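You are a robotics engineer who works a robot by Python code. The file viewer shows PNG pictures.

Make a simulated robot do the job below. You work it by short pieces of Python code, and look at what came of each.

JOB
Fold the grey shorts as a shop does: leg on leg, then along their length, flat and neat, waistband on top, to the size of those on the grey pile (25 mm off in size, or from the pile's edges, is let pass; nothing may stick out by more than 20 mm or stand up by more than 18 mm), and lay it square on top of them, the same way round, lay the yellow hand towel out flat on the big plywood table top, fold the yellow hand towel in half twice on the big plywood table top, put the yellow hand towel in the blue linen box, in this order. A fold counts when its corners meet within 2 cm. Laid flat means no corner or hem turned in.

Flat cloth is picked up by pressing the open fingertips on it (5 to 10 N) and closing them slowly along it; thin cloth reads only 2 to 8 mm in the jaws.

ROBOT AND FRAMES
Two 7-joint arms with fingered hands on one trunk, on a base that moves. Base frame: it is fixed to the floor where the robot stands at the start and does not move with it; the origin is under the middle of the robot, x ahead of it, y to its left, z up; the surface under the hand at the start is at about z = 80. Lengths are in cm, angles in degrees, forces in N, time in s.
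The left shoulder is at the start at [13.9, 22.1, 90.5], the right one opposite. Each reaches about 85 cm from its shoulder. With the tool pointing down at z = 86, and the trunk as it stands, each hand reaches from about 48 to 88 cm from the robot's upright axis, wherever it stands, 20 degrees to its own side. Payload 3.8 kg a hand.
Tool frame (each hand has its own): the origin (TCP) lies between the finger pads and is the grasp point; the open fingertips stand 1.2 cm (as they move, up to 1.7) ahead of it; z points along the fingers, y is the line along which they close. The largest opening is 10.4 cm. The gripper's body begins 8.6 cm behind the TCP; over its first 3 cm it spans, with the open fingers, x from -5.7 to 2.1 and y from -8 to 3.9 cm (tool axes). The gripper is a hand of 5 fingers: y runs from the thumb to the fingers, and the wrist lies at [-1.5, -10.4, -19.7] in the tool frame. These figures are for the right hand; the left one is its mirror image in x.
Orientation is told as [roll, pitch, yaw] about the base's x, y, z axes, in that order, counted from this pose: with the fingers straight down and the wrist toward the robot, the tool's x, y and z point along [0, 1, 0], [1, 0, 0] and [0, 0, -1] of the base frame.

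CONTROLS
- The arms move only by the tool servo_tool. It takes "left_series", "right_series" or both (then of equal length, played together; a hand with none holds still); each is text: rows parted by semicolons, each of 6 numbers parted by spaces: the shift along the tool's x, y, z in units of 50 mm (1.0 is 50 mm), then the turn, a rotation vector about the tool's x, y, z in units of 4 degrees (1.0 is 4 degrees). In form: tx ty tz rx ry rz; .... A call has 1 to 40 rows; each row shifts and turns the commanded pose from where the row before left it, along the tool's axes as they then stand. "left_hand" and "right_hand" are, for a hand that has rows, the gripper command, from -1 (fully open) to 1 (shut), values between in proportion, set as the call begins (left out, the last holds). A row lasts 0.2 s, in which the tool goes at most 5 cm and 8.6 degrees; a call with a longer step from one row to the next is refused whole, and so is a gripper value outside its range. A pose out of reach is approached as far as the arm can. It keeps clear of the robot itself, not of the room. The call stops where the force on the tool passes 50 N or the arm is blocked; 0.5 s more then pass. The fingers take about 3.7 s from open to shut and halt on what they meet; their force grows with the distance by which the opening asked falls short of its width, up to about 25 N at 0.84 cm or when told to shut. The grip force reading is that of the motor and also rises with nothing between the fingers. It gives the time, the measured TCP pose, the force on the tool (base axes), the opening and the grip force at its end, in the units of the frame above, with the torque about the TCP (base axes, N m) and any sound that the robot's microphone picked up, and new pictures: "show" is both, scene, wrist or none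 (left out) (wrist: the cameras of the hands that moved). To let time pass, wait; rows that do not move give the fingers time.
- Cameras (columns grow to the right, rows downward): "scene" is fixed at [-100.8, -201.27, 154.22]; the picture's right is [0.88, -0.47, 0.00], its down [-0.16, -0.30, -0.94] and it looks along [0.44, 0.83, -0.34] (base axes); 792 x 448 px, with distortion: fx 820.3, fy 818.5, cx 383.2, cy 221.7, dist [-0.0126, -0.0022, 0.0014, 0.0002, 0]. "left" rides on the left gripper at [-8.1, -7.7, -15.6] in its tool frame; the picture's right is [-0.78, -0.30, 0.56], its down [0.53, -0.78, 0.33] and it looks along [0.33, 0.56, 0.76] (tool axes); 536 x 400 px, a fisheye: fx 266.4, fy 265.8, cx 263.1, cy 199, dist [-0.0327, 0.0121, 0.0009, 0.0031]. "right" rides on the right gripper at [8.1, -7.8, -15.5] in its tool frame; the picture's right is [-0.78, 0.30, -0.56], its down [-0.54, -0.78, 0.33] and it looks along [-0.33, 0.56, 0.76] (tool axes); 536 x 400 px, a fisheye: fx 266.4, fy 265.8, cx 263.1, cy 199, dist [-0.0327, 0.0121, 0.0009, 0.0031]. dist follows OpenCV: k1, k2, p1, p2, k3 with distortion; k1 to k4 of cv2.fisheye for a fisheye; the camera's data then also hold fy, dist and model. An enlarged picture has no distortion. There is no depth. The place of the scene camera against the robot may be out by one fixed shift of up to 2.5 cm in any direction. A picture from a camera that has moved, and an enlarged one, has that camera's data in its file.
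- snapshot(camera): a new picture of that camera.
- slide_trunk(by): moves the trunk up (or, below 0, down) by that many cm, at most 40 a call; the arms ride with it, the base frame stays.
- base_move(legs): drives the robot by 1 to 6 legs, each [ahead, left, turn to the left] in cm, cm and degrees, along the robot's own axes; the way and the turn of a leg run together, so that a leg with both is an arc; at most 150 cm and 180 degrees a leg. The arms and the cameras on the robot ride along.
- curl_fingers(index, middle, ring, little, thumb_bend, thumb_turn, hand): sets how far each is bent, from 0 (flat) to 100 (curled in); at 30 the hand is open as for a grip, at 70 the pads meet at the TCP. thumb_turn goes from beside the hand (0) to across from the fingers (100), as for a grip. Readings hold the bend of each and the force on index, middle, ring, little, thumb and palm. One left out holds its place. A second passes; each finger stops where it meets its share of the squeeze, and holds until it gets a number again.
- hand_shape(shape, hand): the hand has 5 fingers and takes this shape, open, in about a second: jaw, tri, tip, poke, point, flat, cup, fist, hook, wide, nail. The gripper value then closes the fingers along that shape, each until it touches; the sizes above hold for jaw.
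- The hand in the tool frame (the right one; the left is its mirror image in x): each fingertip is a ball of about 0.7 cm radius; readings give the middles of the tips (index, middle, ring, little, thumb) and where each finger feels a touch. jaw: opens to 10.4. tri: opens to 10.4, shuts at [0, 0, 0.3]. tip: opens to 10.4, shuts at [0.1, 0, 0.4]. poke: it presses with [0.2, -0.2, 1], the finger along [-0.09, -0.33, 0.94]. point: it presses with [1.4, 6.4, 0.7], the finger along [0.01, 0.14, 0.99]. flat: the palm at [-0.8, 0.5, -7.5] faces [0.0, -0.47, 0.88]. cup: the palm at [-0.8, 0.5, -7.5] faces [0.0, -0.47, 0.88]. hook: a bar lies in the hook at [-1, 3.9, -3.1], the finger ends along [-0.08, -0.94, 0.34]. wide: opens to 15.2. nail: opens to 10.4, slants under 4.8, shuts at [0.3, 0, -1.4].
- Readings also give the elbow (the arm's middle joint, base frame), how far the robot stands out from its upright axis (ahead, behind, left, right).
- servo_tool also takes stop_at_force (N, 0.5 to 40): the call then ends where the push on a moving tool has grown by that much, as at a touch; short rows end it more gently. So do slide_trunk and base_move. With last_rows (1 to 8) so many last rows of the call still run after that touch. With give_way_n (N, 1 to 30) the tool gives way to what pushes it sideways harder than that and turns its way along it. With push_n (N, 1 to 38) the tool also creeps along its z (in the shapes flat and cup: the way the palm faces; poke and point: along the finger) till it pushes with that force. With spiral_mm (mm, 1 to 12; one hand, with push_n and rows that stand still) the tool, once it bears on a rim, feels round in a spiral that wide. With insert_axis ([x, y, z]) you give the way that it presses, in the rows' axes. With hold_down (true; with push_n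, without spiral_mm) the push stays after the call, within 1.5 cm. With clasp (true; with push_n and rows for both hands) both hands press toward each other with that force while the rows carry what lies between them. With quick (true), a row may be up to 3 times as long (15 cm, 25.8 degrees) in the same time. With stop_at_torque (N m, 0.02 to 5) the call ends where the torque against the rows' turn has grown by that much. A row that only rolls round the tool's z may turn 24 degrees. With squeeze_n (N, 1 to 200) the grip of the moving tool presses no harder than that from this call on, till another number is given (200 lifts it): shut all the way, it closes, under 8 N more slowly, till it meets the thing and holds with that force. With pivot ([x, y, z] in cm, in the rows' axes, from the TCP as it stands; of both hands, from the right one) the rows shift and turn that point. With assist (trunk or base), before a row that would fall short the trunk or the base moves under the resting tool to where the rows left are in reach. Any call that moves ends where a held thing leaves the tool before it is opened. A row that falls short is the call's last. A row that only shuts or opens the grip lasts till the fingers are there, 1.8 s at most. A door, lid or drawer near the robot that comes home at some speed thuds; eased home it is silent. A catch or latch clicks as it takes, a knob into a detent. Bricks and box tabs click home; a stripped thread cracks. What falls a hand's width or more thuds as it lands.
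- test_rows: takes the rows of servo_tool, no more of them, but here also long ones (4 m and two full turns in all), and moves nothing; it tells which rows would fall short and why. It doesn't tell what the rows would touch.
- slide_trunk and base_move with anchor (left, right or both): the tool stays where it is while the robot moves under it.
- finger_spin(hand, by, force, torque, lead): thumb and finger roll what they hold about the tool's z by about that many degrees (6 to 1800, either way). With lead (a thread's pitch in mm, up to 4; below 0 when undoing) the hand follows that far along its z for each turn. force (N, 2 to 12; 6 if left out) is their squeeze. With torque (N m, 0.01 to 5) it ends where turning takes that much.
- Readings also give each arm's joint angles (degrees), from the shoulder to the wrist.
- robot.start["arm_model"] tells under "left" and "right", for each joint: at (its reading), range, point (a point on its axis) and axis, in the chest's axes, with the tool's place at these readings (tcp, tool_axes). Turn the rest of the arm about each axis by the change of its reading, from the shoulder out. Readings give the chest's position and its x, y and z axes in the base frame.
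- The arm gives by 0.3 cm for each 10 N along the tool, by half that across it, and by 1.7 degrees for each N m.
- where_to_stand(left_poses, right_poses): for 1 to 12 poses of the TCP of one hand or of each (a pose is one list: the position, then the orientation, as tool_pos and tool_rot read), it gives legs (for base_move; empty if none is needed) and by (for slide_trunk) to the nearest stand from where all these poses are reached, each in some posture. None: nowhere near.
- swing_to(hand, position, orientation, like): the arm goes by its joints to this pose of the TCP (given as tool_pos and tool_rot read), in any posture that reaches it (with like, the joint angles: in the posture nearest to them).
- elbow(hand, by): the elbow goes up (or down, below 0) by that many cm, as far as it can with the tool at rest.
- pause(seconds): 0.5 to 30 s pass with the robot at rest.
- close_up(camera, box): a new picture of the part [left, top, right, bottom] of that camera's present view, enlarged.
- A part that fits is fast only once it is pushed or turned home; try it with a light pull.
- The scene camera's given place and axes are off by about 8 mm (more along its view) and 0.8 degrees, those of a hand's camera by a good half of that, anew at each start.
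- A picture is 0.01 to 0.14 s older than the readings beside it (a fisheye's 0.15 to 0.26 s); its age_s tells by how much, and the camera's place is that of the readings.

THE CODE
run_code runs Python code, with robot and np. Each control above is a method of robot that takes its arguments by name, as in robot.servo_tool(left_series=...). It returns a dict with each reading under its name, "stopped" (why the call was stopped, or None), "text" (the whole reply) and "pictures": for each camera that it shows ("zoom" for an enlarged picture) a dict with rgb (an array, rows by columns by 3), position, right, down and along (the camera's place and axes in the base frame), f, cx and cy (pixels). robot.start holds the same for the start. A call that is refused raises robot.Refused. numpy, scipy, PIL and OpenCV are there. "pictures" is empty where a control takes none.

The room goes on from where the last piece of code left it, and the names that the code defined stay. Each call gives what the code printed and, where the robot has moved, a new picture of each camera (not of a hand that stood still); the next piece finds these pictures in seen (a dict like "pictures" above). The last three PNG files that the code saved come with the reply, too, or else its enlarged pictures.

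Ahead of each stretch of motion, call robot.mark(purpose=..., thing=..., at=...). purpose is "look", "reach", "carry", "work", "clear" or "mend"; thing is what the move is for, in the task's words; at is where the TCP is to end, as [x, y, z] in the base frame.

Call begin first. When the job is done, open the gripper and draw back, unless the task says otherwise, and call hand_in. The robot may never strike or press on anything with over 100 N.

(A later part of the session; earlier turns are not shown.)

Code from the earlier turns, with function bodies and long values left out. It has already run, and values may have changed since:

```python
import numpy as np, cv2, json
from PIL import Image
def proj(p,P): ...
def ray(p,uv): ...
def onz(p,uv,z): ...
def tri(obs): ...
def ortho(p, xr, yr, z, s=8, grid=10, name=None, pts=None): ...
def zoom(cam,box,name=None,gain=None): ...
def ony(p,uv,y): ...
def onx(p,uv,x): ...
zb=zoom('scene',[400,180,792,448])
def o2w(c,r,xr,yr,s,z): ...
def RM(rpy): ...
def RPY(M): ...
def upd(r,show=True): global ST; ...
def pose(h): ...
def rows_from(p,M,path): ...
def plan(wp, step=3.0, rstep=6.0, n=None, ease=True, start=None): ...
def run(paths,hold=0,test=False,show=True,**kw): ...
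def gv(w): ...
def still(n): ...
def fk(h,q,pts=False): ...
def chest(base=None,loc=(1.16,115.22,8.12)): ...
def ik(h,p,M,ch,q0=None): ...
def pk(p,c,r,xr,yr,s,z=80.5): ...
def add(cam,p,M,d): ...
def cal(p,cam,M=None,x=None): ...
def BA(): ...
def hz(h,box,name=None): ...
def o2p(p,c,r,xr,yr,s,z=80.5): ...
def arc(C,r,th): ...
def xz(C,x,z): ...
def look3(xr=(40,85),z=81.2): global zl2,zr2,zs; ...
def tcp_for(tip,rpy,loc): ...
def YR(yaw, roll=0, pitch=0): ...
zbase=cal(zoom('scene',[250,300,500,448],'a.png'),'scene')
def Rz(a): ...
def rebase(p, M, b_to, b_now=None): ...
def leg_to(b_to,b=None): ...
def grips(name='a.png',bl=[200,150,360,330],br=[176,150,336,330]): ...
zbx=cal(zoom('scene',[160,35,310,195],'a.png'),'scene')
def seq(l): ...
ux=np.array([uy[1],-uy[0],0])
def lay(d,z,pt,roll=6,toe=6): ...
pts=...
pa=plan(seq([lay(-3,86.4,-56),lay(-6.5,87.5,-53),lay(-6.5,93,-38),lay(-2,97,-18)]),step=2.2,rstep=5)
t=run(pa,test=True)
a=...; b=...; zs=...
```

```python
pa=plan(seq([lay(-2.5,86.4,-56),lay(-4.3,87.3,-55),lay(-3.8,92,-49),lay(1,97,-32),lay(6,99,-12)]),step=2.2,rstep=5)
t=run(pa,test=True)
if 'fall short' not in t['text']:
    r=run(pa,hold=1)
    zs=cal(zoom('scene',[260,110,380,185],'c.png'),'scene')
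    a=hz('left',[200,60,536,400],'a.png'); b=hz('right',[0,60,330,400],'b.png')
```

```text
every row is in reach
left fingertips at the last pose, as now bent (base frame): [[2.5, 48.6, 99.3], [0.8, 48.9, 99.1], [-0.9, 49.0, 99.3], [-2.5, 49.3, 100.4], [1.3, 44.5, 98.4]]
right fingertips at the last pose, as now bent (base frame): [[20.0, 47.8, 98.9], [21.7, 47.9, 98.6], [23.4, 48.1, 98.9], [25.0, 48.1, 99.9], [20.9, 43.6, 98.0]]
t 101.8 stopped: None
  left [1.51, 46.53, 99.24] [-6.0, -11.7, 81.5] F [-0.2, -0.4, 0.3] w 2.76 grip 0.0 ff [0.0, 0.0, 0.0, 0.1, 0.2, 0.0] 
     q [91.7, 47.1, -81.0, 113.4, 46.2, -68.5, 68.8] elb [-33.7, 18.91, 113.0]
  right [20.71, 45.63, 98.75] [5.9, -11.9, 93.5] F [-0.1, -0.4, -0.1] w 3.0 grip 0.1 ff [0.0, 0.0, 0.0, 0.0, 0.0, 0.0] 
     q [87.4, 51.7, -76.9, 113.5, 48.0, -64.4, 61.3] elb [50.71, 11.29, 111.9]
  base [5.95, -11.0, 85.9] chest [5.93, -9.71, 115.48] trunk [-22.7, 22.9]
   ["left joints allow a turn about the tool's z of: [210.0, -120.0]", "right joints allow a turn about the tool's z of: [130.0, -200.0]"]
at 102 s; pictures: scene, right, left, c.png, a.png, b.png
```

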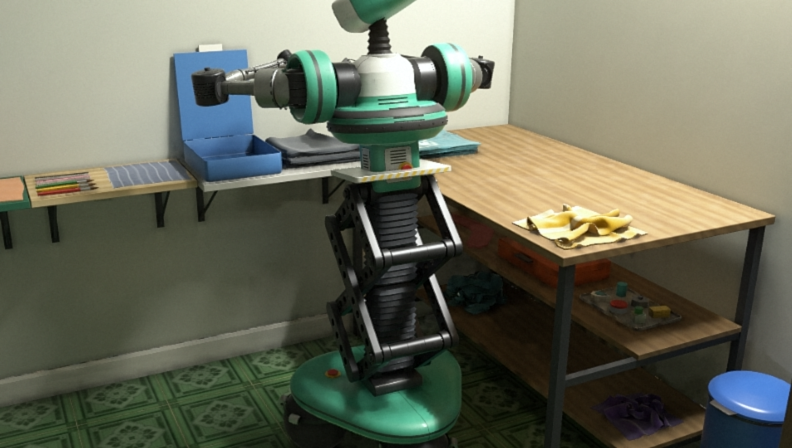

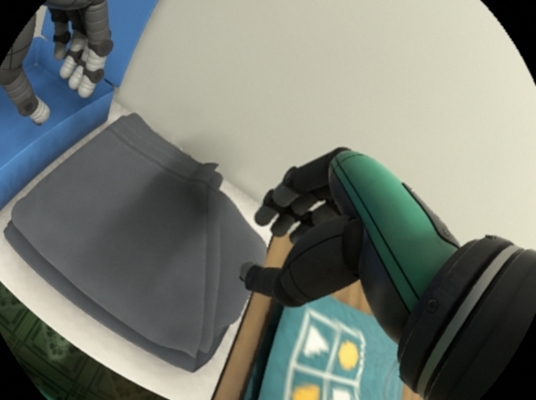

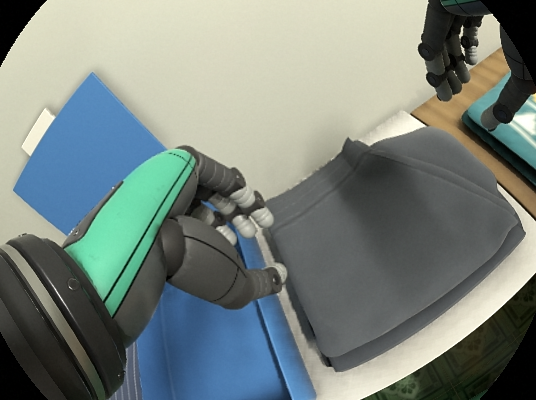

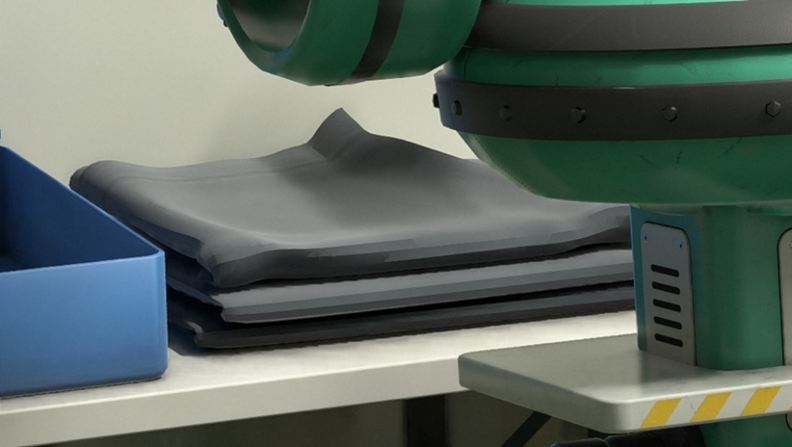

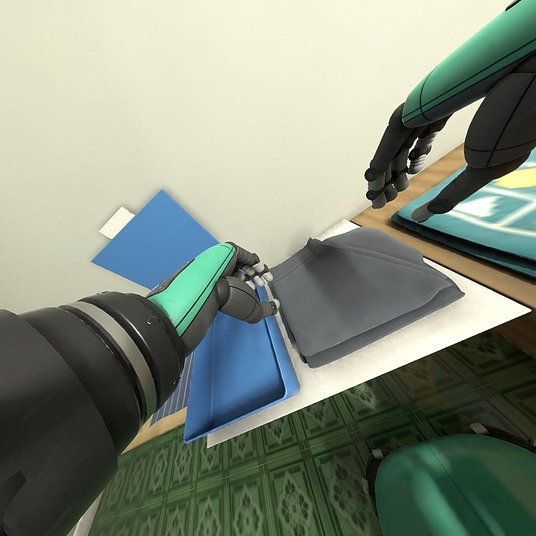

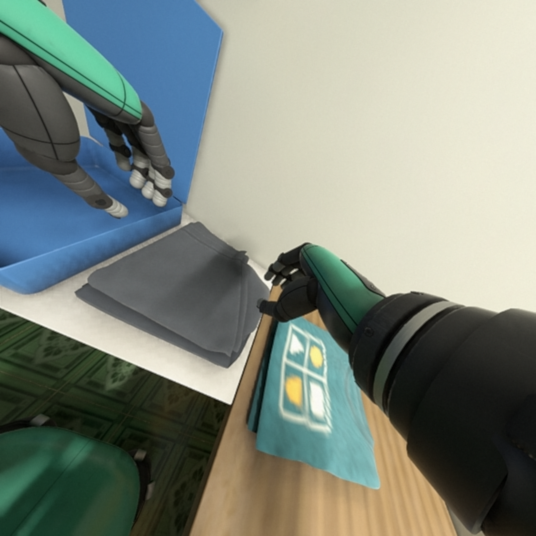

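```python
a=hz('left',[262,115,530,380]); b=hz('right',[0,105,275,380])
i1=ortho(a,(-8,34),(30,70),84.3,13,name='t1.png',grid=5); i2=ortho(b,(-8,34),(30,70),84.3,13,name='t2.png',grid=5)
im=np.hstack([np.array(Image.open('t1.png')),np.array(Image.open('t2.png'))])
Image.fromarray(np.clip((im.astype(float)-30)*1.7,0,255).astype(np.uint8)).save('a.png')
a2=hz('left',[315,115,415,195]); b2=hz('right',[165,140,265,220])
Image.fromarray(np.clip((np.hstack([a2['rgb'],b2['rgb']]).astype(float)-20)*1.7,0,255).astype(np.uint8)).save('b.png')
zs=cal(zoom('scene',[262,120,342,170],'c.png',(10,190)),'scene')
```

```text
at 102 s; pictures: a.png, b.png, c.png
```

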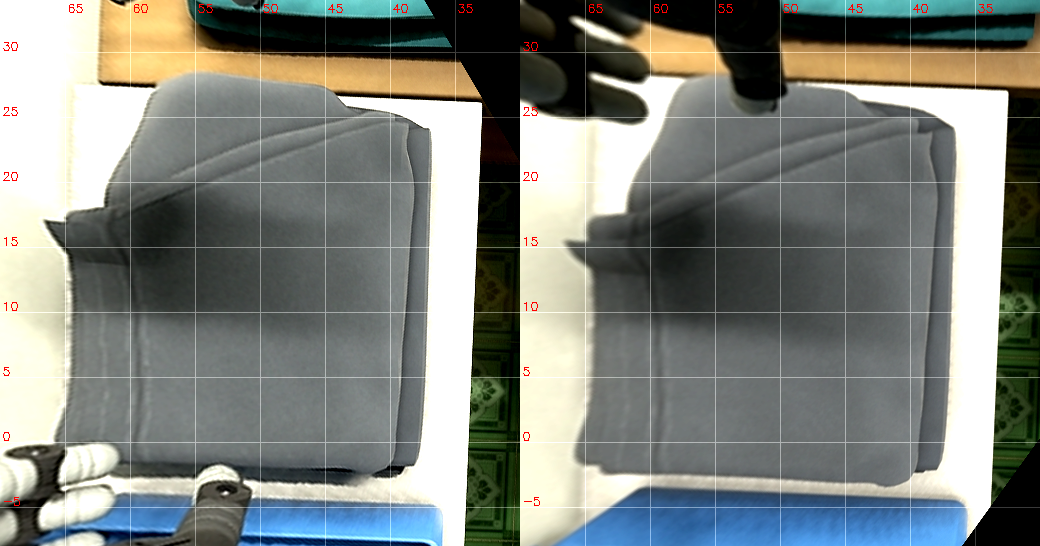

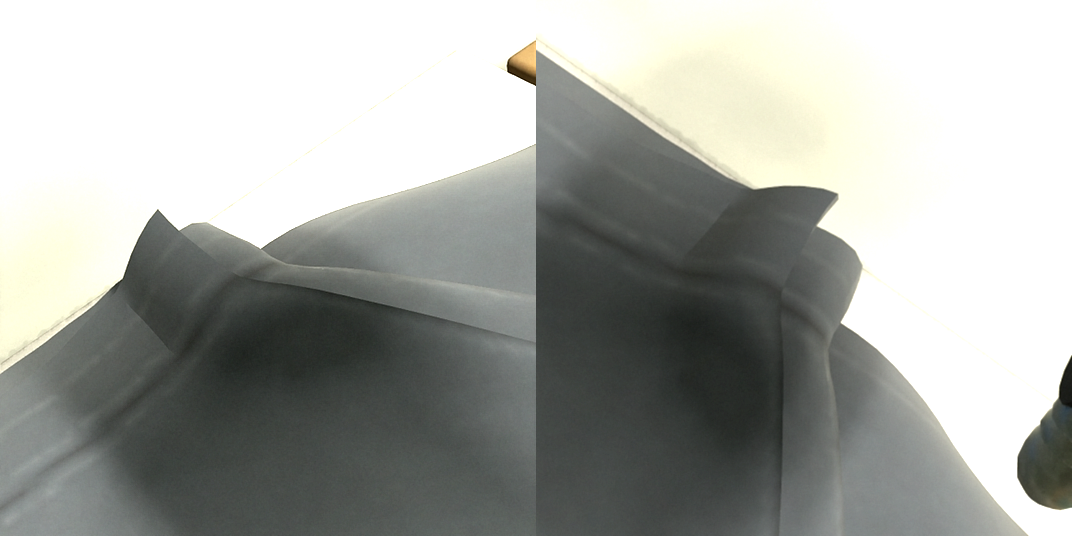

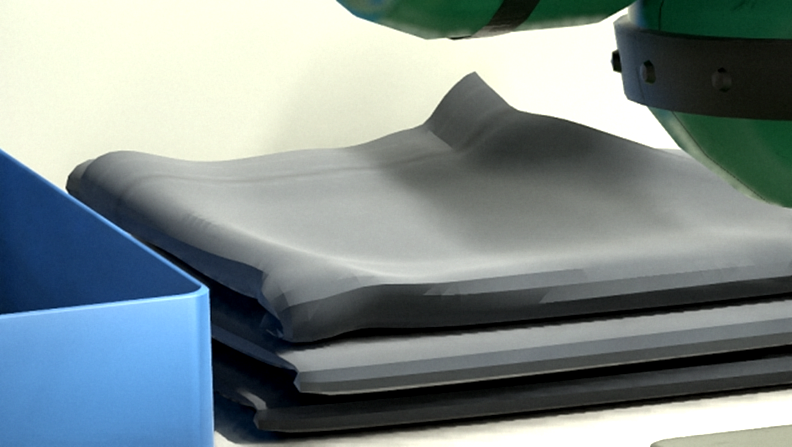

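```python
print('tip',tri([(a2,(158,209)),(b2,(302,194)),(zs,(474,71))]))
print('crease base',tri([(a2,(123,281)),(b2,(218,188)),(zs,(423,125))]))
print('crease base seam',tri([(a2,(176,357)),(b2,(146,265)),(zs,(460,151))]))
print('seam end',tri([(a2,(236,275)),(b2,(244,291)),(zs,(519,111))]))
print('far left top',ony(zs,(115,151),63.5),'far mid',ony(zs,(230,161),64.5),'front top',ony(zs,(560,268),40.5),'front left',ony(zs,(300,258),42), 'pile front',ony(zs,(560,340),38.3),ony(zs,(560,362),37.5))
```

```text
tip (array([15.76, 62.93, 87.5 ]), [0.15, 0.23, 0.22])
crease base (array([13.75, 63.35, 85.43]), [0.27, 0.31, 0.2])
crease base seam (array([13.36, 59.33, 85.26]), [0.06, 0.3, 0.32])
seam end (array([15.96, 59.34, 86.61]), [0.17, 0.31, 0.32])
far left top [ 0.7  63.5  85.55] far mid [ 5.93 64.5  84.36] front top [ 9.37 40.5  85.09] front left [-0.44 42.   86.26] pile front [ 8.32 38.3  82.96] [ 7.94 37.5  82.36]
at 102 s; pictures: none, as the robot has not moved
```

```python
robot.mark(purpose='work',thing='grey shorts',at=[15.5,61,85])
Mr=YR(90,5,-4); Ml=YR(87,0,0)
pa=plan({'left':[([1.0,42.5,93],Ml),([0.9,41.5,89],Ml),([0.9,41.3,86.3],Ml)],
         'right':[([12.5,58,92.5],Mr),([11.2,60.8,87.6],Mr),([14.0,61.0,86.0],Mr)]},step=1.8,rstep=4)
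t=run(pa,test=True)
if 'fall short' not in t['text']:
    r=run(pa,left_hand=gv(1.5),right_hand=gv(1.5))
    r=upd(robot.servo_tool(left_series=still(7),right_series=still(7),push_n=4))
    zs=cal(zoom('scene',[262,120,342,170],'c.png',(10,190)),'scene')
    grips()
```

```text
every row is in reach
left fingertips at the last pose, as now bent (base frame): [[1.7, 43.4, 85.8], [0.0, 43.5, 85.8], [-1.7, 43.6, 86.2], [-3.2, 43.9, 87.4], [0.9, 39.2, 85.9]]
right fingertips at the last pose, as now bent (base frame): [[13.4, 63.2, 85.9], [15.1, 63.2, 85.6], [16.8, 63.3, 85.9], [18.4, 63.3, 87.0], [14.0, 58.9, 85.5]]
t 105.9 stopped: None
  left [0.96, 41.34, 86.25] [0.0, 0.1, 87.2] F [0.2, 0.1, 0.9] w 1.41 grip 0.0 ff [0.0, 0.1, 0.0, 0.0, 0.0, 0.1] 
     q [84.4, 42.6, -90.2, 113.0, 40.9, -75.6, 78.4] elb [-31.81, 19.71, 109.41]
  right [14.02, 61.09, 85.97] [5.0, -4.0, 90.0] F [-0.4, -0.4, 0.4] w 1.47 grip 0.1 ff [0.1, 0.0, 0.0, 0.0, 0.1, 0.0] 
     q [83.6, 11.9, -81.5, 50.9, 51.6, -50.3, 45.7] elb [33.39, 20.79, 108.11]
  base [5.95, -11.0, 85.9] chest [5.92, -9.71, 115.44] trunk [-22.7, 22.9]
   ["left joints allow a turn about the tool's z of: [220.0, -110.0]", "right joints allow a turn about the tool's z of: [40.0, -40.0]"]
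t 107.4 stopped: None
  left [1.0, 41.35, 85.89] [0.0, 0.0, 87.2] F [-0.3, -0.3, 3.5] w 1.44 grip 0.0 ff [0.0, 0.0, 0.0, 0.1, 0.1, 0.0] 
     q [83.9, 42.4, -90.4, 112.6, 40.4, -75.2, 78.5] elb [-31.71, 19.71, 109.21]
  right [13.98, 61.06, 85.5] [5.0, -4.0, 90.0] F [-0.2, -0.4, 3.1] w 1.47 grip 0.1 ff [0.0, 0.1, 0.0, 0.0, 0.0, 0.1] 
     q [83.2, 11.5, -81.5, 50.1, 51.4, -49.8, 45.6] elb [33.21, 20.82, 107.91]
  base [5.95, -11.0, 85.9] chest [5.93, -9.8, 115.44] trunk [-22.7, 22.9]
   ["left joints allow a turn about the tool's z of: [220.0, -110.0]", "right joints allow a turn about the tool's z of: [40.0, -40.0]"]
at 107 s; pictures: scene, right, left, c.png, a.png
```

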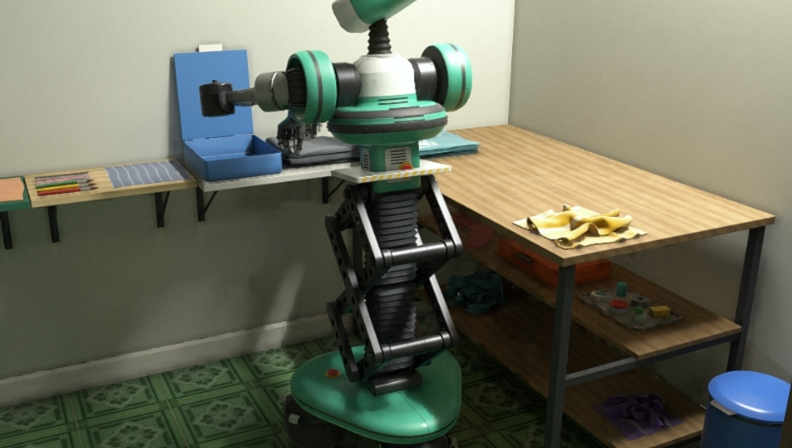

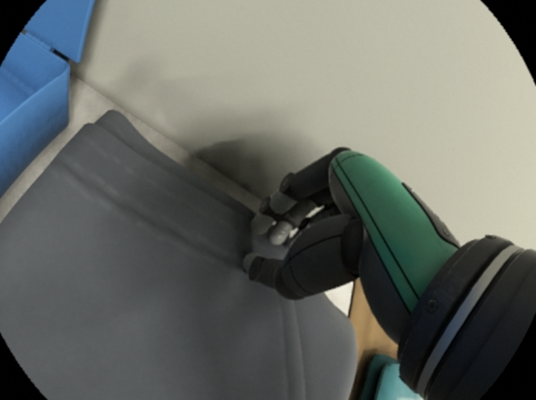

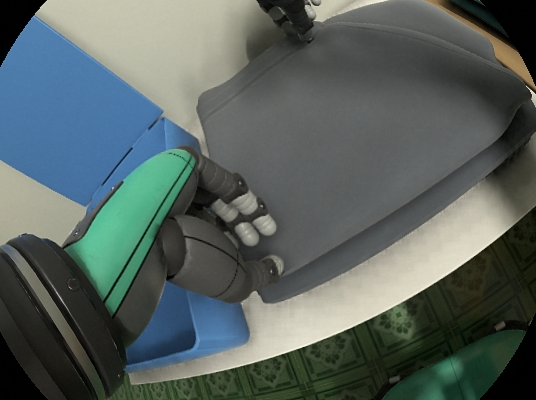

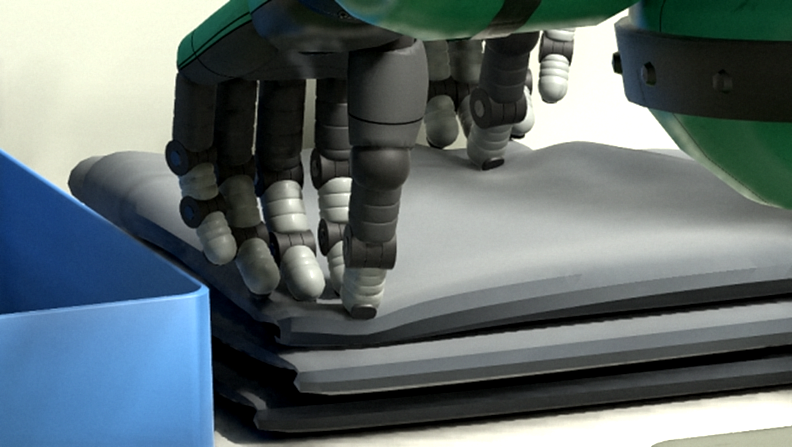

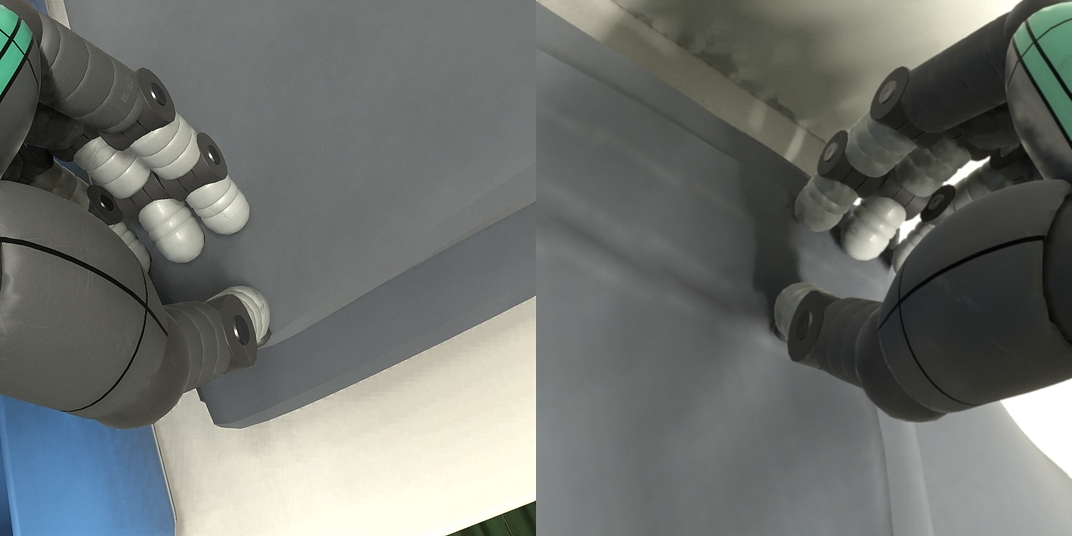

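```python
p,M=pose('right'); pl_,Ml_=pose('left')
n=7
pa={'right':[(p+ux*1.5*(i+1)/n,M) for i in range(n)],'left':[(pl_,Ml_)]*n}
r=run(pa,hold=2,push_n=4.5)
zs0=cal(zoom('scene',[262,120,342,170],'a.png',(10,190)),'scene')
pa=plan({'left':[(pose('left')[0]+[0.3,0,7],Ml_)],'right':[(pose('right')[0]+[0,-0.3,7],M)]},step=2)
r=run(pa,hold=1)
zs=cal(zoom('scene',[262,120,342,170],'c.png',(10,190)),'scene')
a=hz('left',[200,0,536,350]); b=hz('right',[30,80,380,400])
Image.fromarray(np.clip((np.hstack([a['rgb'],b['rgb']]).astype(float)-20)*1.6,0,255).astype(np.uint8)).save('b.png')
```

```text
t 109.4 stopped: None
  left [0.96, 41.34, 85.84] [-0.1, 0.0, 87.2] F [-0.4, -0.4, 4.3] w 1.5 grip 0.0 ff [0.1, 0.1, 0.0, 0.0, 0.0, 0.1] 
     q [83.9, 42.4, -90.4, 112.6, 40.3, -75.1, 78.5] elb [-31.8, 19.69, 109.19]
  right [15.24, 61.07, 85.24] [5.1, -4.2, 90.1] F [-2.6, 1.2, 5.3] w 1.08 grip 0.8 ff [0.0, 0.1, 0.0, 0.0, 0.1, 0.1] 
     q [82.6, 13.4, -81.0, 51.3, 51.5, -49.1, 44.6] elb [34.1, 20.51, 107.71]
  base [5.95, -11.0, 85.9] chest [5.89, -9.81, 115.44] trunk [-22.7, 22.9]
   ["left joints allow a turn about the tool's z of: [220.0, -110.0]", "right joints allow a turn about the tool's z of: [40.0, -40.0]"]
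t 111.1 stopped: None
  left [1.22, 41.33, 92.61] [0.1, 0.1, 87.2] F [0.0, -0.1, -0.1] w 1.38 grip 0.0 ff [0.0, 0.1, 0.1, 0.1, 0.1, 0.1] 
     q [89.8, 42.7, -85.6, 115.0, 48.5, -81.3, 75.5] elb [-31.8, 20.1, 111.8]
  right [15.41, 60.85, 91.89] [5.0, -4.0, 90.0] F [-0.1, -0.2, -0.1] w 1.59 grip 0.0 ff [0.0, 0.0, 0.0, 0.1, 0.0, 0.1] 
     q [87.3, 16.0, -77.7, 57.0, 53.4, -57.0, 43.8] elb [35.52, 20.81, 110.2]
  base [5.95, -11.0, 85.9] chest [5.94, -9.69, 115.44] trunk [-22.7, 22.9]
   ["left joints allow a turn about the tool's z of: [220.0, -120.0]", "right joints allow a turn about the tool's z of: [50.0, -50.0]"]
at 111 s; pictures: scene, right, left, a.png, c.png, b.png
```

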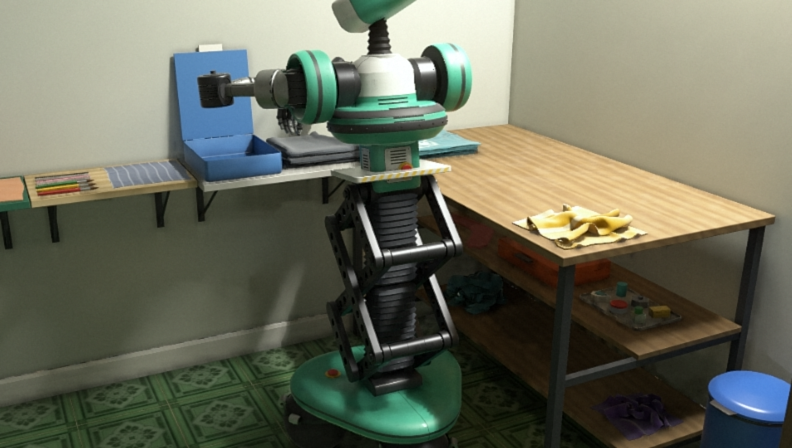

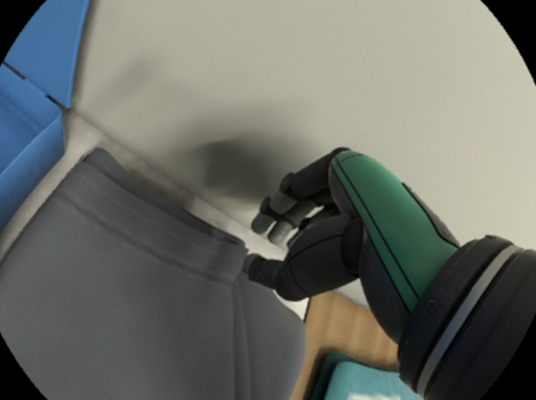

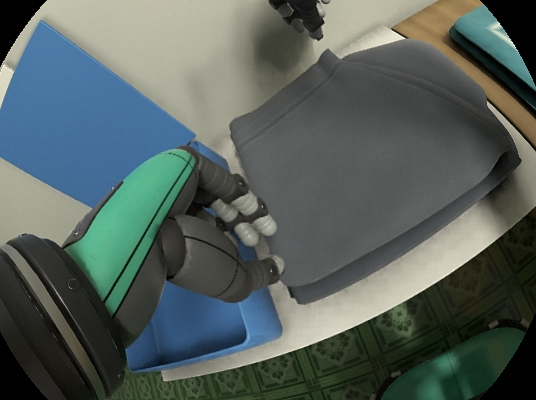

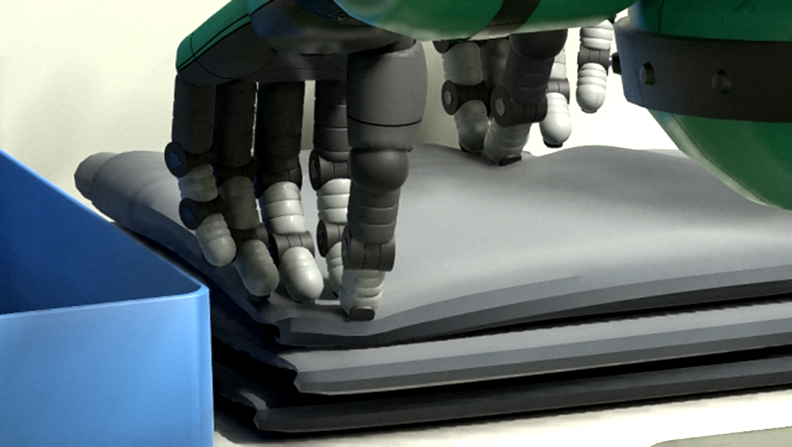

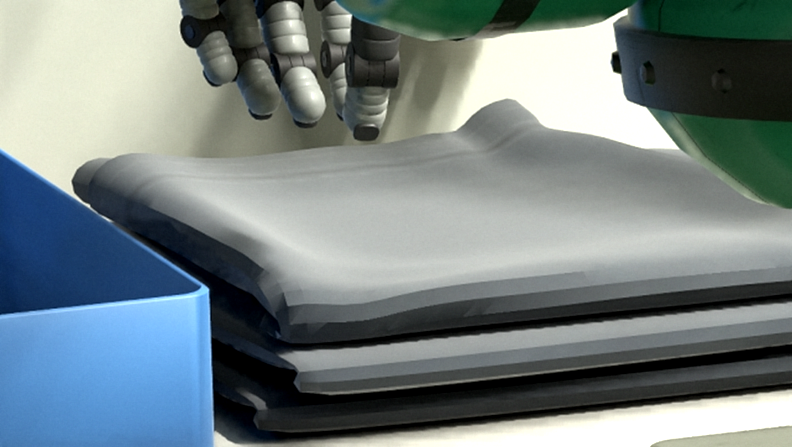

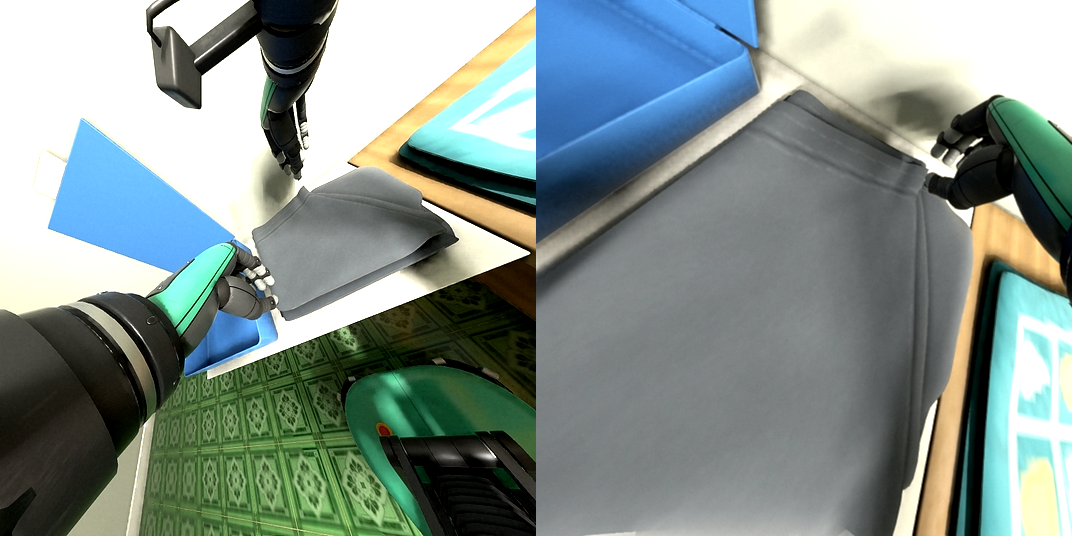

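```python
a=hz('left',[225,25,530,320]); ortho(a,(-8,34),(30,70),84.3,16,name='a.png',grid=5)
a2=hz('left',[440,90,536,200]); a3=hz('left',[290,25,380,100]); b2=hz('right',[170,200,290,330])
Image.fromarray(np.clip((np.hstack([a3['rgb'],b2['rgb']]).astype(float)-20)*1.7,0,255).astype(np.uint8)).save('b.png')
b3=hz('right',[120,330,330,400])
Image.fromarray(np.clip((np.hstack([a2['rgb'],b3['rgb']]).astype(float)-10)*1.9,0,255).astype(np.uint8)).save('c.png')
```

```text
at 111 s; pictures: a.png, b.png, c.png
```

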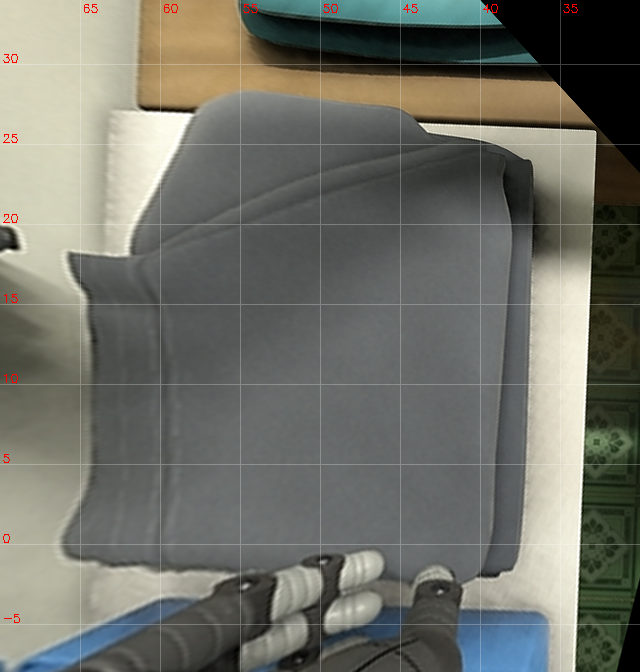

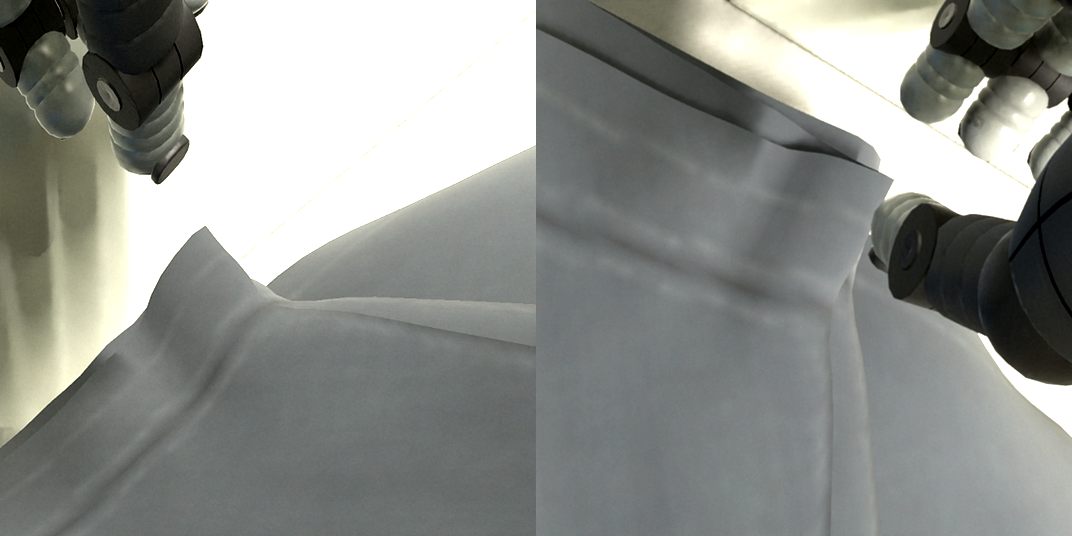

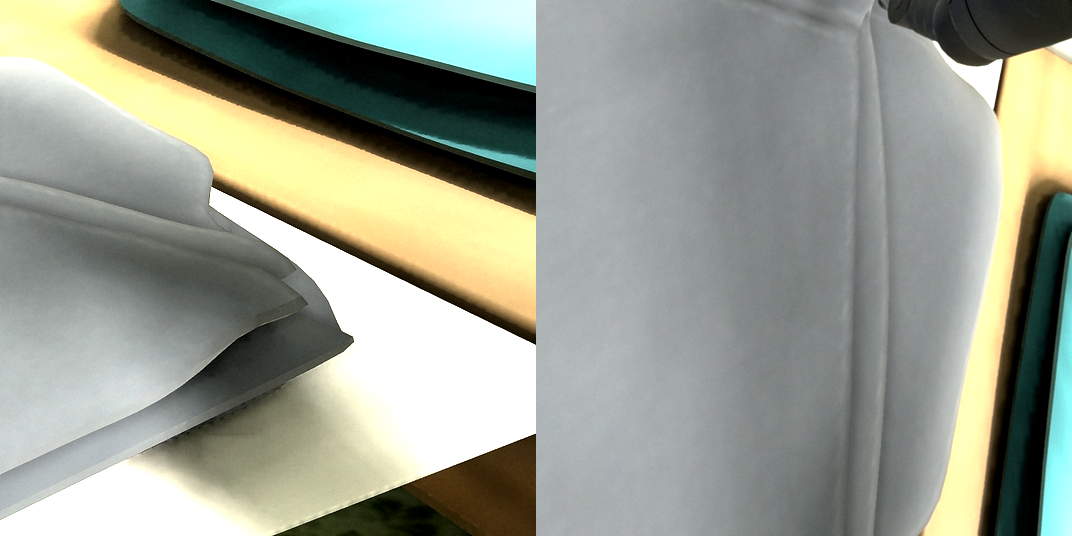

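```python
print('tip',tri([(a3,(205,226)),(b2,(357,180)),(zs,(514,100))]))
print('base',tri([(a3,(146,312)),(b2,(245,146)),(zs,(457,131))]))
print('seam end',tri([(a3,(268,302)),(b2,(297,305)),(zs,(541,126))]))
print('seam base',tri([(a3,(192,398)),(b2,(190,283)),(zs,(470,152))]))
for z in(84.5,85,85.5,86,86.5): print(z,onz(a2,(305,303),z),'pile',onz(a2,(353,338),z-2.5))
```

```text
tip (array([17.52, 63.06, 85.98]), [0.12, 0.18, 0.18])
base (array([14.88, 62.87, 85.12]), [0.48, 0.56, 0.24])
seam end (array([17.13, 59.4 , 85.71]), [0.11, 0.14, 0.1])
seam base (array([14.33, 59.11, 85.1 ]), [0.27, 0.18, 0.33])
84.5 [24.14 38.46 84.5 ] pile [25.51 37.24 82.  ]
85 [23.81 38.34 85.  ] pile [25.19 37.17 82.5 ]
85.5 [23.48 38.23 85.5 ] pile [24.86 37.09 83.  ]
86 [23.15 38.12 86.  ] pile [24.54 37.01 83.5 ]
86.5 [22.82 38.01 86.5 ] pile [24.21 36.94 84.  ]
at 111 s; pictures: none, as the robot has not moved
```

```python
robot.mark(purpose='work',thing='grey shorts',at=[22.3,40.5,85.3])
Mr=YR(88,3,0)
pa=plan({'right':[([21.5,44,91],Mr),([22.2,40.6,86.4],Mr)]},step=2.5,rstep=4)
t=run(pa,test=True)
if 'fall short' not in t['text']:
    r=run(pa,show=False)
    r=upd(robot.servo_tool(right_series=still(8),push_n=4.5))
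    a2=hz('left',[420,70,536,210],'a.png')
    pa=plan({'right':[([22.5,41,93],Mr)]},step=2.5)
    r=run(pa,hold=1)
    a2=hz('left',[440,90,536,200]); b2=hz('right',[150,250,290,380])
    Image.fromarray(np.clip((np.hstack([a2['rgb'],b2['rgb']]).astype(float)-10)*1.7,0,255).astype(np.uint8)).save('b.png')
    b=hz('right',[20,50,320,380]); ortho(b,(-8,34),(30,70),84.3,16,name='c.png',grid=5)
```

```text
every row is in reach
right fingertips at the last pose, as now bent (base frame): [[21.6, 42.0, 86.1], [23.3, 42.0, 86.0], [25.0, 41.9, 86.3], [26.5, 42.1, 87.4], [22.1, 39.0, 86.2]]
t 116.0 stopped: None
  left [1.22, 41.3, 92.61] [0.0, 0.1, 87.2] F [0.1, -0.1, 0.3] w 1.38 grip 0.1 ff [0.0, 0.0, 0.1, 0.0, 0.0, 0.0] 
     q [89.7, 42.7, -85.7, 114.9, 48.4, -81.1, 75.5] elb [-31.79, 20.11, 111.91]
  right [22.08, 40.51, 85.24] [2.9, 0.1, 87.8] F [0.2, -0.1, 3.2] w 1.56 grip 0.1 ff [0.0, 0.0, 0.1, 0.0, 0.1, 0.0] 
     q [77.0, 51.4, -83.6, 113.9, 41.1, -67.4, 69.4] elb [50.5, 10.5, 108.0]
  base [5.95, -11.0, 85.9] chest [5.94, -9.76, 115.56] trunk [-22.7, 22.9]
   ["right joints allow a turn about the tool's z of: [120.0, -210.0]"]
t 117.6 stopped: None
  left [1.22, 41.33, 92.6] [0.0, 0.1, 87.2] F [0.1, -0.1, 0.2] w 1.38 grip 0.0 ff [0.0, 0.0, 0.0, 0.1, 0.0, 0.0] 
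     q [89.7, 42.7, -85.7, 114.9, 48.4, -81.1, 75.5] elb [-31.79, 20.11, 111.91]
  right [22.47, 41.03, 92.93] [2.9, 0.2, 87.9] F [-0.1, -0.1, -0.3] w 1.56 grip 0.0 ff [0.1, 0.0, 0.0, 0.0, 0.0, 0.0] 
     q [83.0, 52.2, -77.4, 115.7, 50.7, -74.5, 64.5] elb [50.9, 10.78, 110.41]
  base [5.95, -11.0, 85.9] chest [5.94, -9.73, 115.56] trunk [-22.8, 22.8]
   ["right joints allow a turn about the tool's z of: [130.0, -210.0]"]
at 118 s; pictures: scene, right, a.png, b.png, c.png
```

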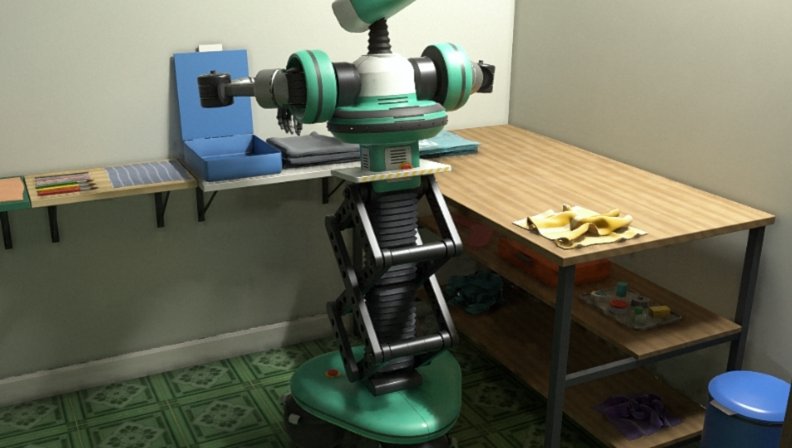

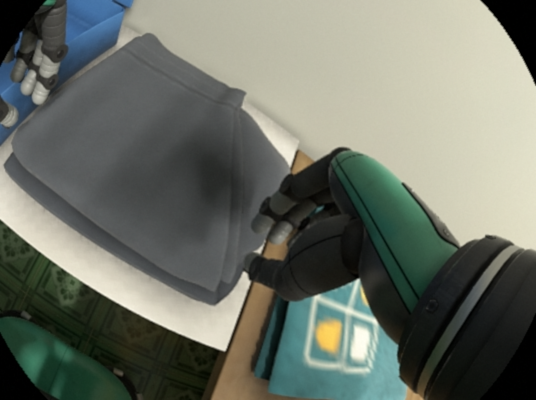

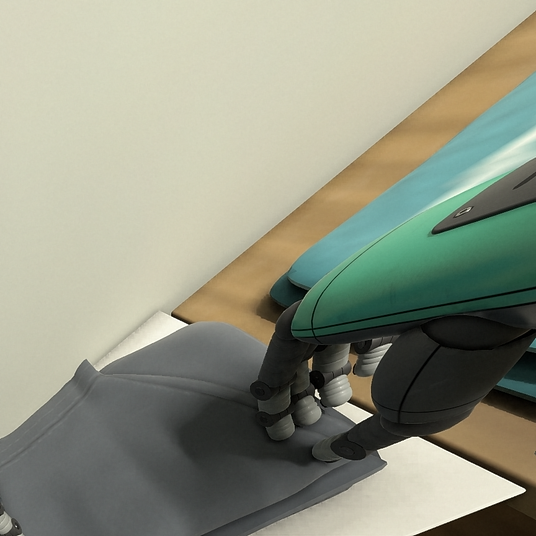

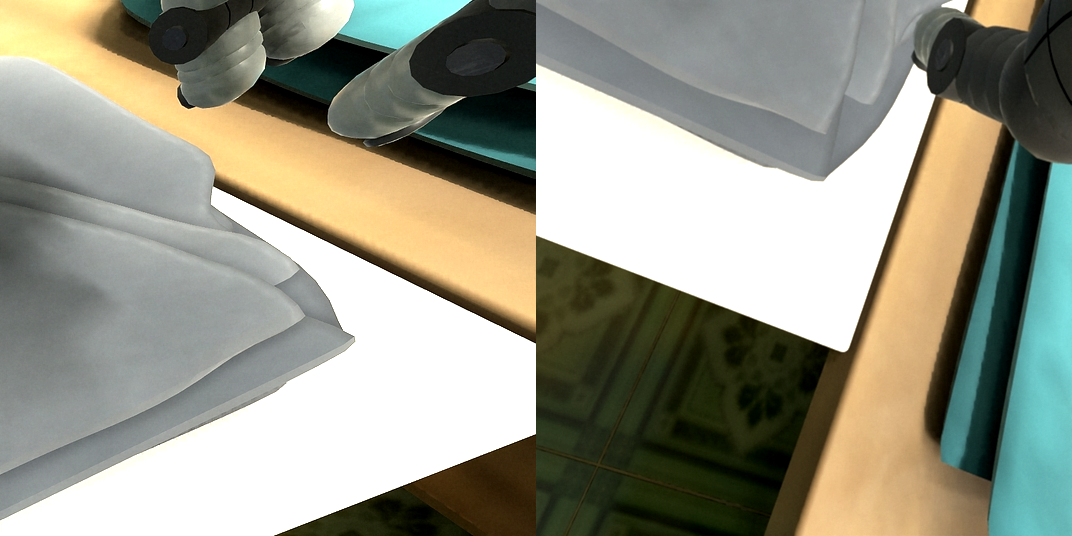

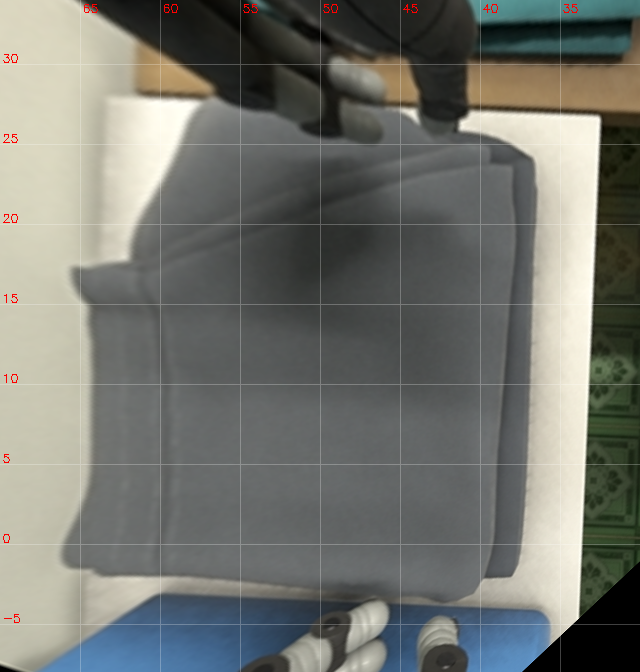

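```python
bxL=hz('left',[90,230,330,400],'t1.png')
ortho(bxL,(-38,5),(28,72),87.0,12,name='a.png',grid=5)
print(onz(zbx,(524,328),87),onz(zbx,(318,351),87),onz(zbx,(252,296),87),onz(zbx,(447,277),87))
print('box height',ony(zbx,(524,328),37.3),ony(zbx,(524,384),37.3))
zt=cal(zoom('scene',[508,190,652,265],'b.png'),'scene')
for k,uv in (('near left',(38,198)),('near right',(312,335)),('far right',(752,252)),('far left',(385,112))):
    pass
ortho(zt,(22,66),(-68,-28),80.6,18,name='c.png',grid=5)
```

```text
[-6.19 36.76 87.  ] [-30.23  37.69  87.  ] [-29.64  65.81  87.  ] [-5.23 64.6  87.  ]
box height [-5.97 37.3  86.85] [-6.21 37.3  80.17]
at 118 s; pictures: a.png, b.png, c.png
```

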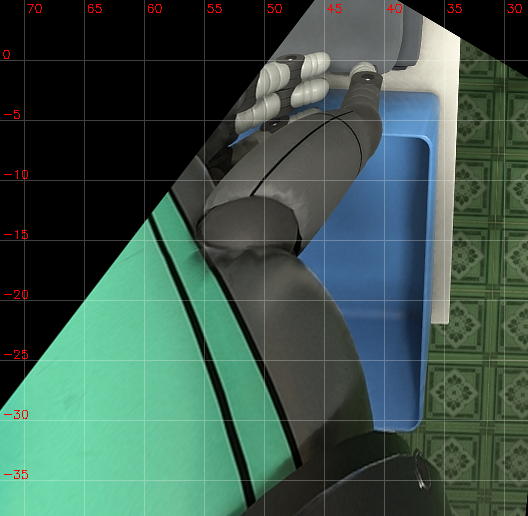

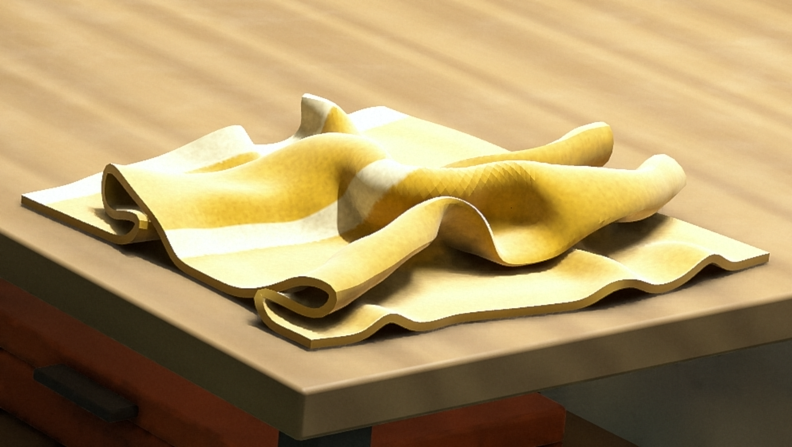

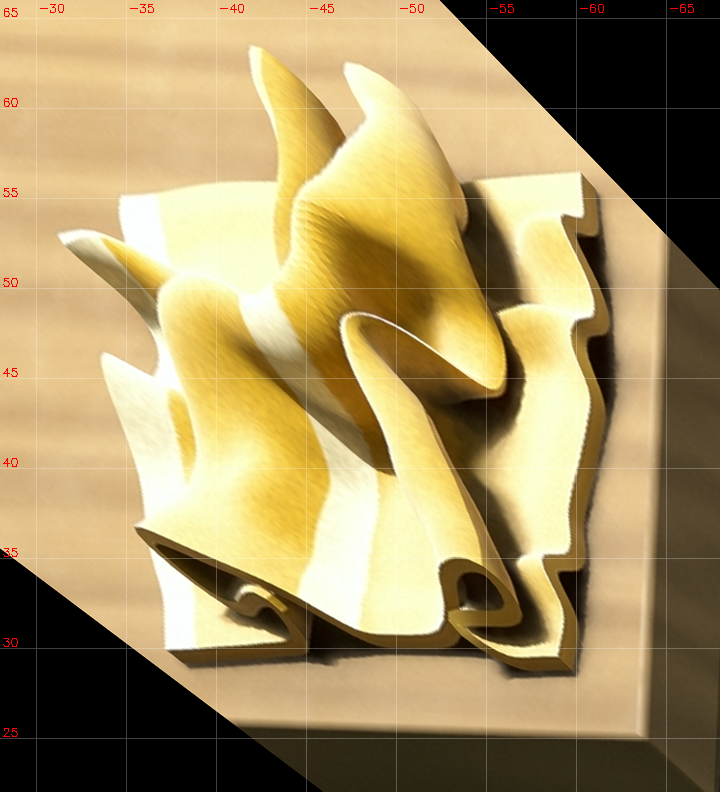

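```python
for nm,uv,rp in(('front right wheel',(536,372),101),('rear wheel',(180,380),101)):
    for z in(9,10,11): 
        X=onz(zbase,uv,z); print(nm,X-[3.96,0.26,0],'r',rp/zbase['f']*np.linalg.norm(X-zbase['position']))
zbc=cal(zb,'scene'); print('leg',ony(zbc,(398,145),-62),ony(zbc,(424,145),-62),ony(zbc,(375,445),-62))
print('table right end',onz(zt,(303,393),80.2),onz(zt,(790,296),80.2),onz(zt,(0,237),80.2))
for b in([-8,-40,0],[-8,-45,10],[-8,-50,20],[-5,-55,30],[-10,-60,30]):
    ch=chest(b); print(b)
    q=[90,55,-90,100,50,-60,50]
    for p,pt in(([42,-66,81],-55),([42,-55,94],-25),([42,-42,105],0),([42,-19,83.5],45)):
        o=ik('right',p,YR(88,0,pt),ch,q); q=o[0]; print('   ',p,pt,o[:3])
```

```text
front right wheel [ 13.09 -15.37   9.  ] r 10.788170799312699
front right wheel [ 12.27 -16.66  10.  ] r 10.713588383559971
front right wheel [ 11.46 -17.95  11.  ] r 10.639005967807243
rear wheel [-20.     0.62   9.  ] r 10.751641288923734
rear wheel [-20.59  -0.78  10.  ] r 10.677311414512978
rear wheel [-21.17  -2.18  11.  ] r 10.602981540102224
leg [ 25.38 -62.    77.62] [ 30.41 -62.    76.65] [ 25.98 -62.    26.07]
table right end [ 25.65 -63.05  80.2 ] [ 53.76 -64.22  80.2 ] [ 25.99 -40.78  80.2 ]
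[-8, -40, 0]
    [42, -66, 81] -55 (array([ 66.,  43., -97.,  34.,   8.,  99.,  55.]), 0.0, array([ 16.64, -80.03, 102.13]))
    [42, -55, 94] -25 (array([ 90.,  62., -92.,  91., -32.,  58.,  98.]), 0.0, array([ 13.3 , -86.46, 112.39]))
    [42, -42, 105] 0 (array([116.,  36., -98.,  90., -53.,  63., 140.]), 0.0, array([ 21.23, -76.95, 122.25]))
    [42, -19, 83.5] 45 (array([  87.,  -23.,  -90.,   41., -104.,   84.,  156.]), 7.07, array([ 22.28, -47.97, 109.56]))
[-8, -45, 10]
    [42, -66, 81] -55 (array([ 61.,  63., -94.,  60.,  11.,  85.,  49.]), 0.0, array([ 17.51, -88.  , 104.94]))
    [42, -55, 94] -25 (array([ 85.,  74., -86., 103., -36.,  50., 104.]), 0.0, array([ 15.85, -91.01, 112.36]))
    [42, -42, 105] 0 (array([115.,  44., -95.,  97., -60.,  62., 151.]), 0.0, array([ 25.66, -80.16, 121.13]))
    [42, -19, 83.5] 45 (array([  88.,  -23.,  -90.,   31., -102.,   84.,  157.]), 6.43, array([ 23.29, -47.58, 110.  ]))
[-8, -50, 20]
    [42, -66, 81] -55 (array([ 55.,  76., -94.,  75.,  19.,  78.,  41.]), 0.0, array([ 20.5 , -92.52, 107.67]))
    [42, -55, 94] -25 (array([ 75.,  86., -78., 113., -37.,  42., 108.]), 0.0, array([ 18.79, -94.54, 113.24]))
    [42, -42, 105] 0 (array([111.,  52., -90., 103., -69.,  63., 162.]), 0.0, array([ 30.13, -82.25, 119.29]))
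    [42, -19, 83.5] 45 (array([  88.,  -23.,  -90.,   21., -100.,   84.,  157.]), 6.12, array([ 23.33, -47.08, 110.38]))
[-5, -55, 30]
    [42, -66, 81] -55 (array([ 50.,  88., -99.,  91.,  29.,  73.,  27.]), 0.0, array([ 26.82, -95.77, 111.58]))
    [42, -55, 94] -25 (array([ 14., 113., -31., 127.,   8.,  27.,  72.]), 0.0, array([ 25.48, -94.61, 125.01]))
    [42, -42, 105] 0 (array([-13., 145.,  23., 113., -19.,  33., 139.]), 0.0, array([ 28.34, -79.4 , 136.6 ]))
    [42, -19, 83.5] 45 (array([-66., 147.,  63.,  94., -73.,  55., 172.]), 22.81, array([ 39.2 , -70.81, 120.51]))
[-10, -60, 30]
    [42, -66, 81] -55 (array([ 52.,  80., -94.,  85.,  28.,  68.,  33.]), 0.0, array([ 24.17, -98.48, 108.94]))
    [42, -55, 94] -25 (array([ 75.,  86., -79., 115., -45.,  32., 119.]), 0.0, array([ 24.08, -99.25, 113.28]))
    [42, -42, 105] 0 (array([112.,  49., -91.,  96., -73.,  62., 169.]), 0.0, array([ 33.52, -83.57, 119.67]))
    [42, -19, 83.5] 45 (array([ 90., -23., -93.,  11., -96.,  78., 157.]), 10.47, array([ 20.42, -51.64, 110.95]))
at 118 s; pictures: none, as the robot has not moved
```

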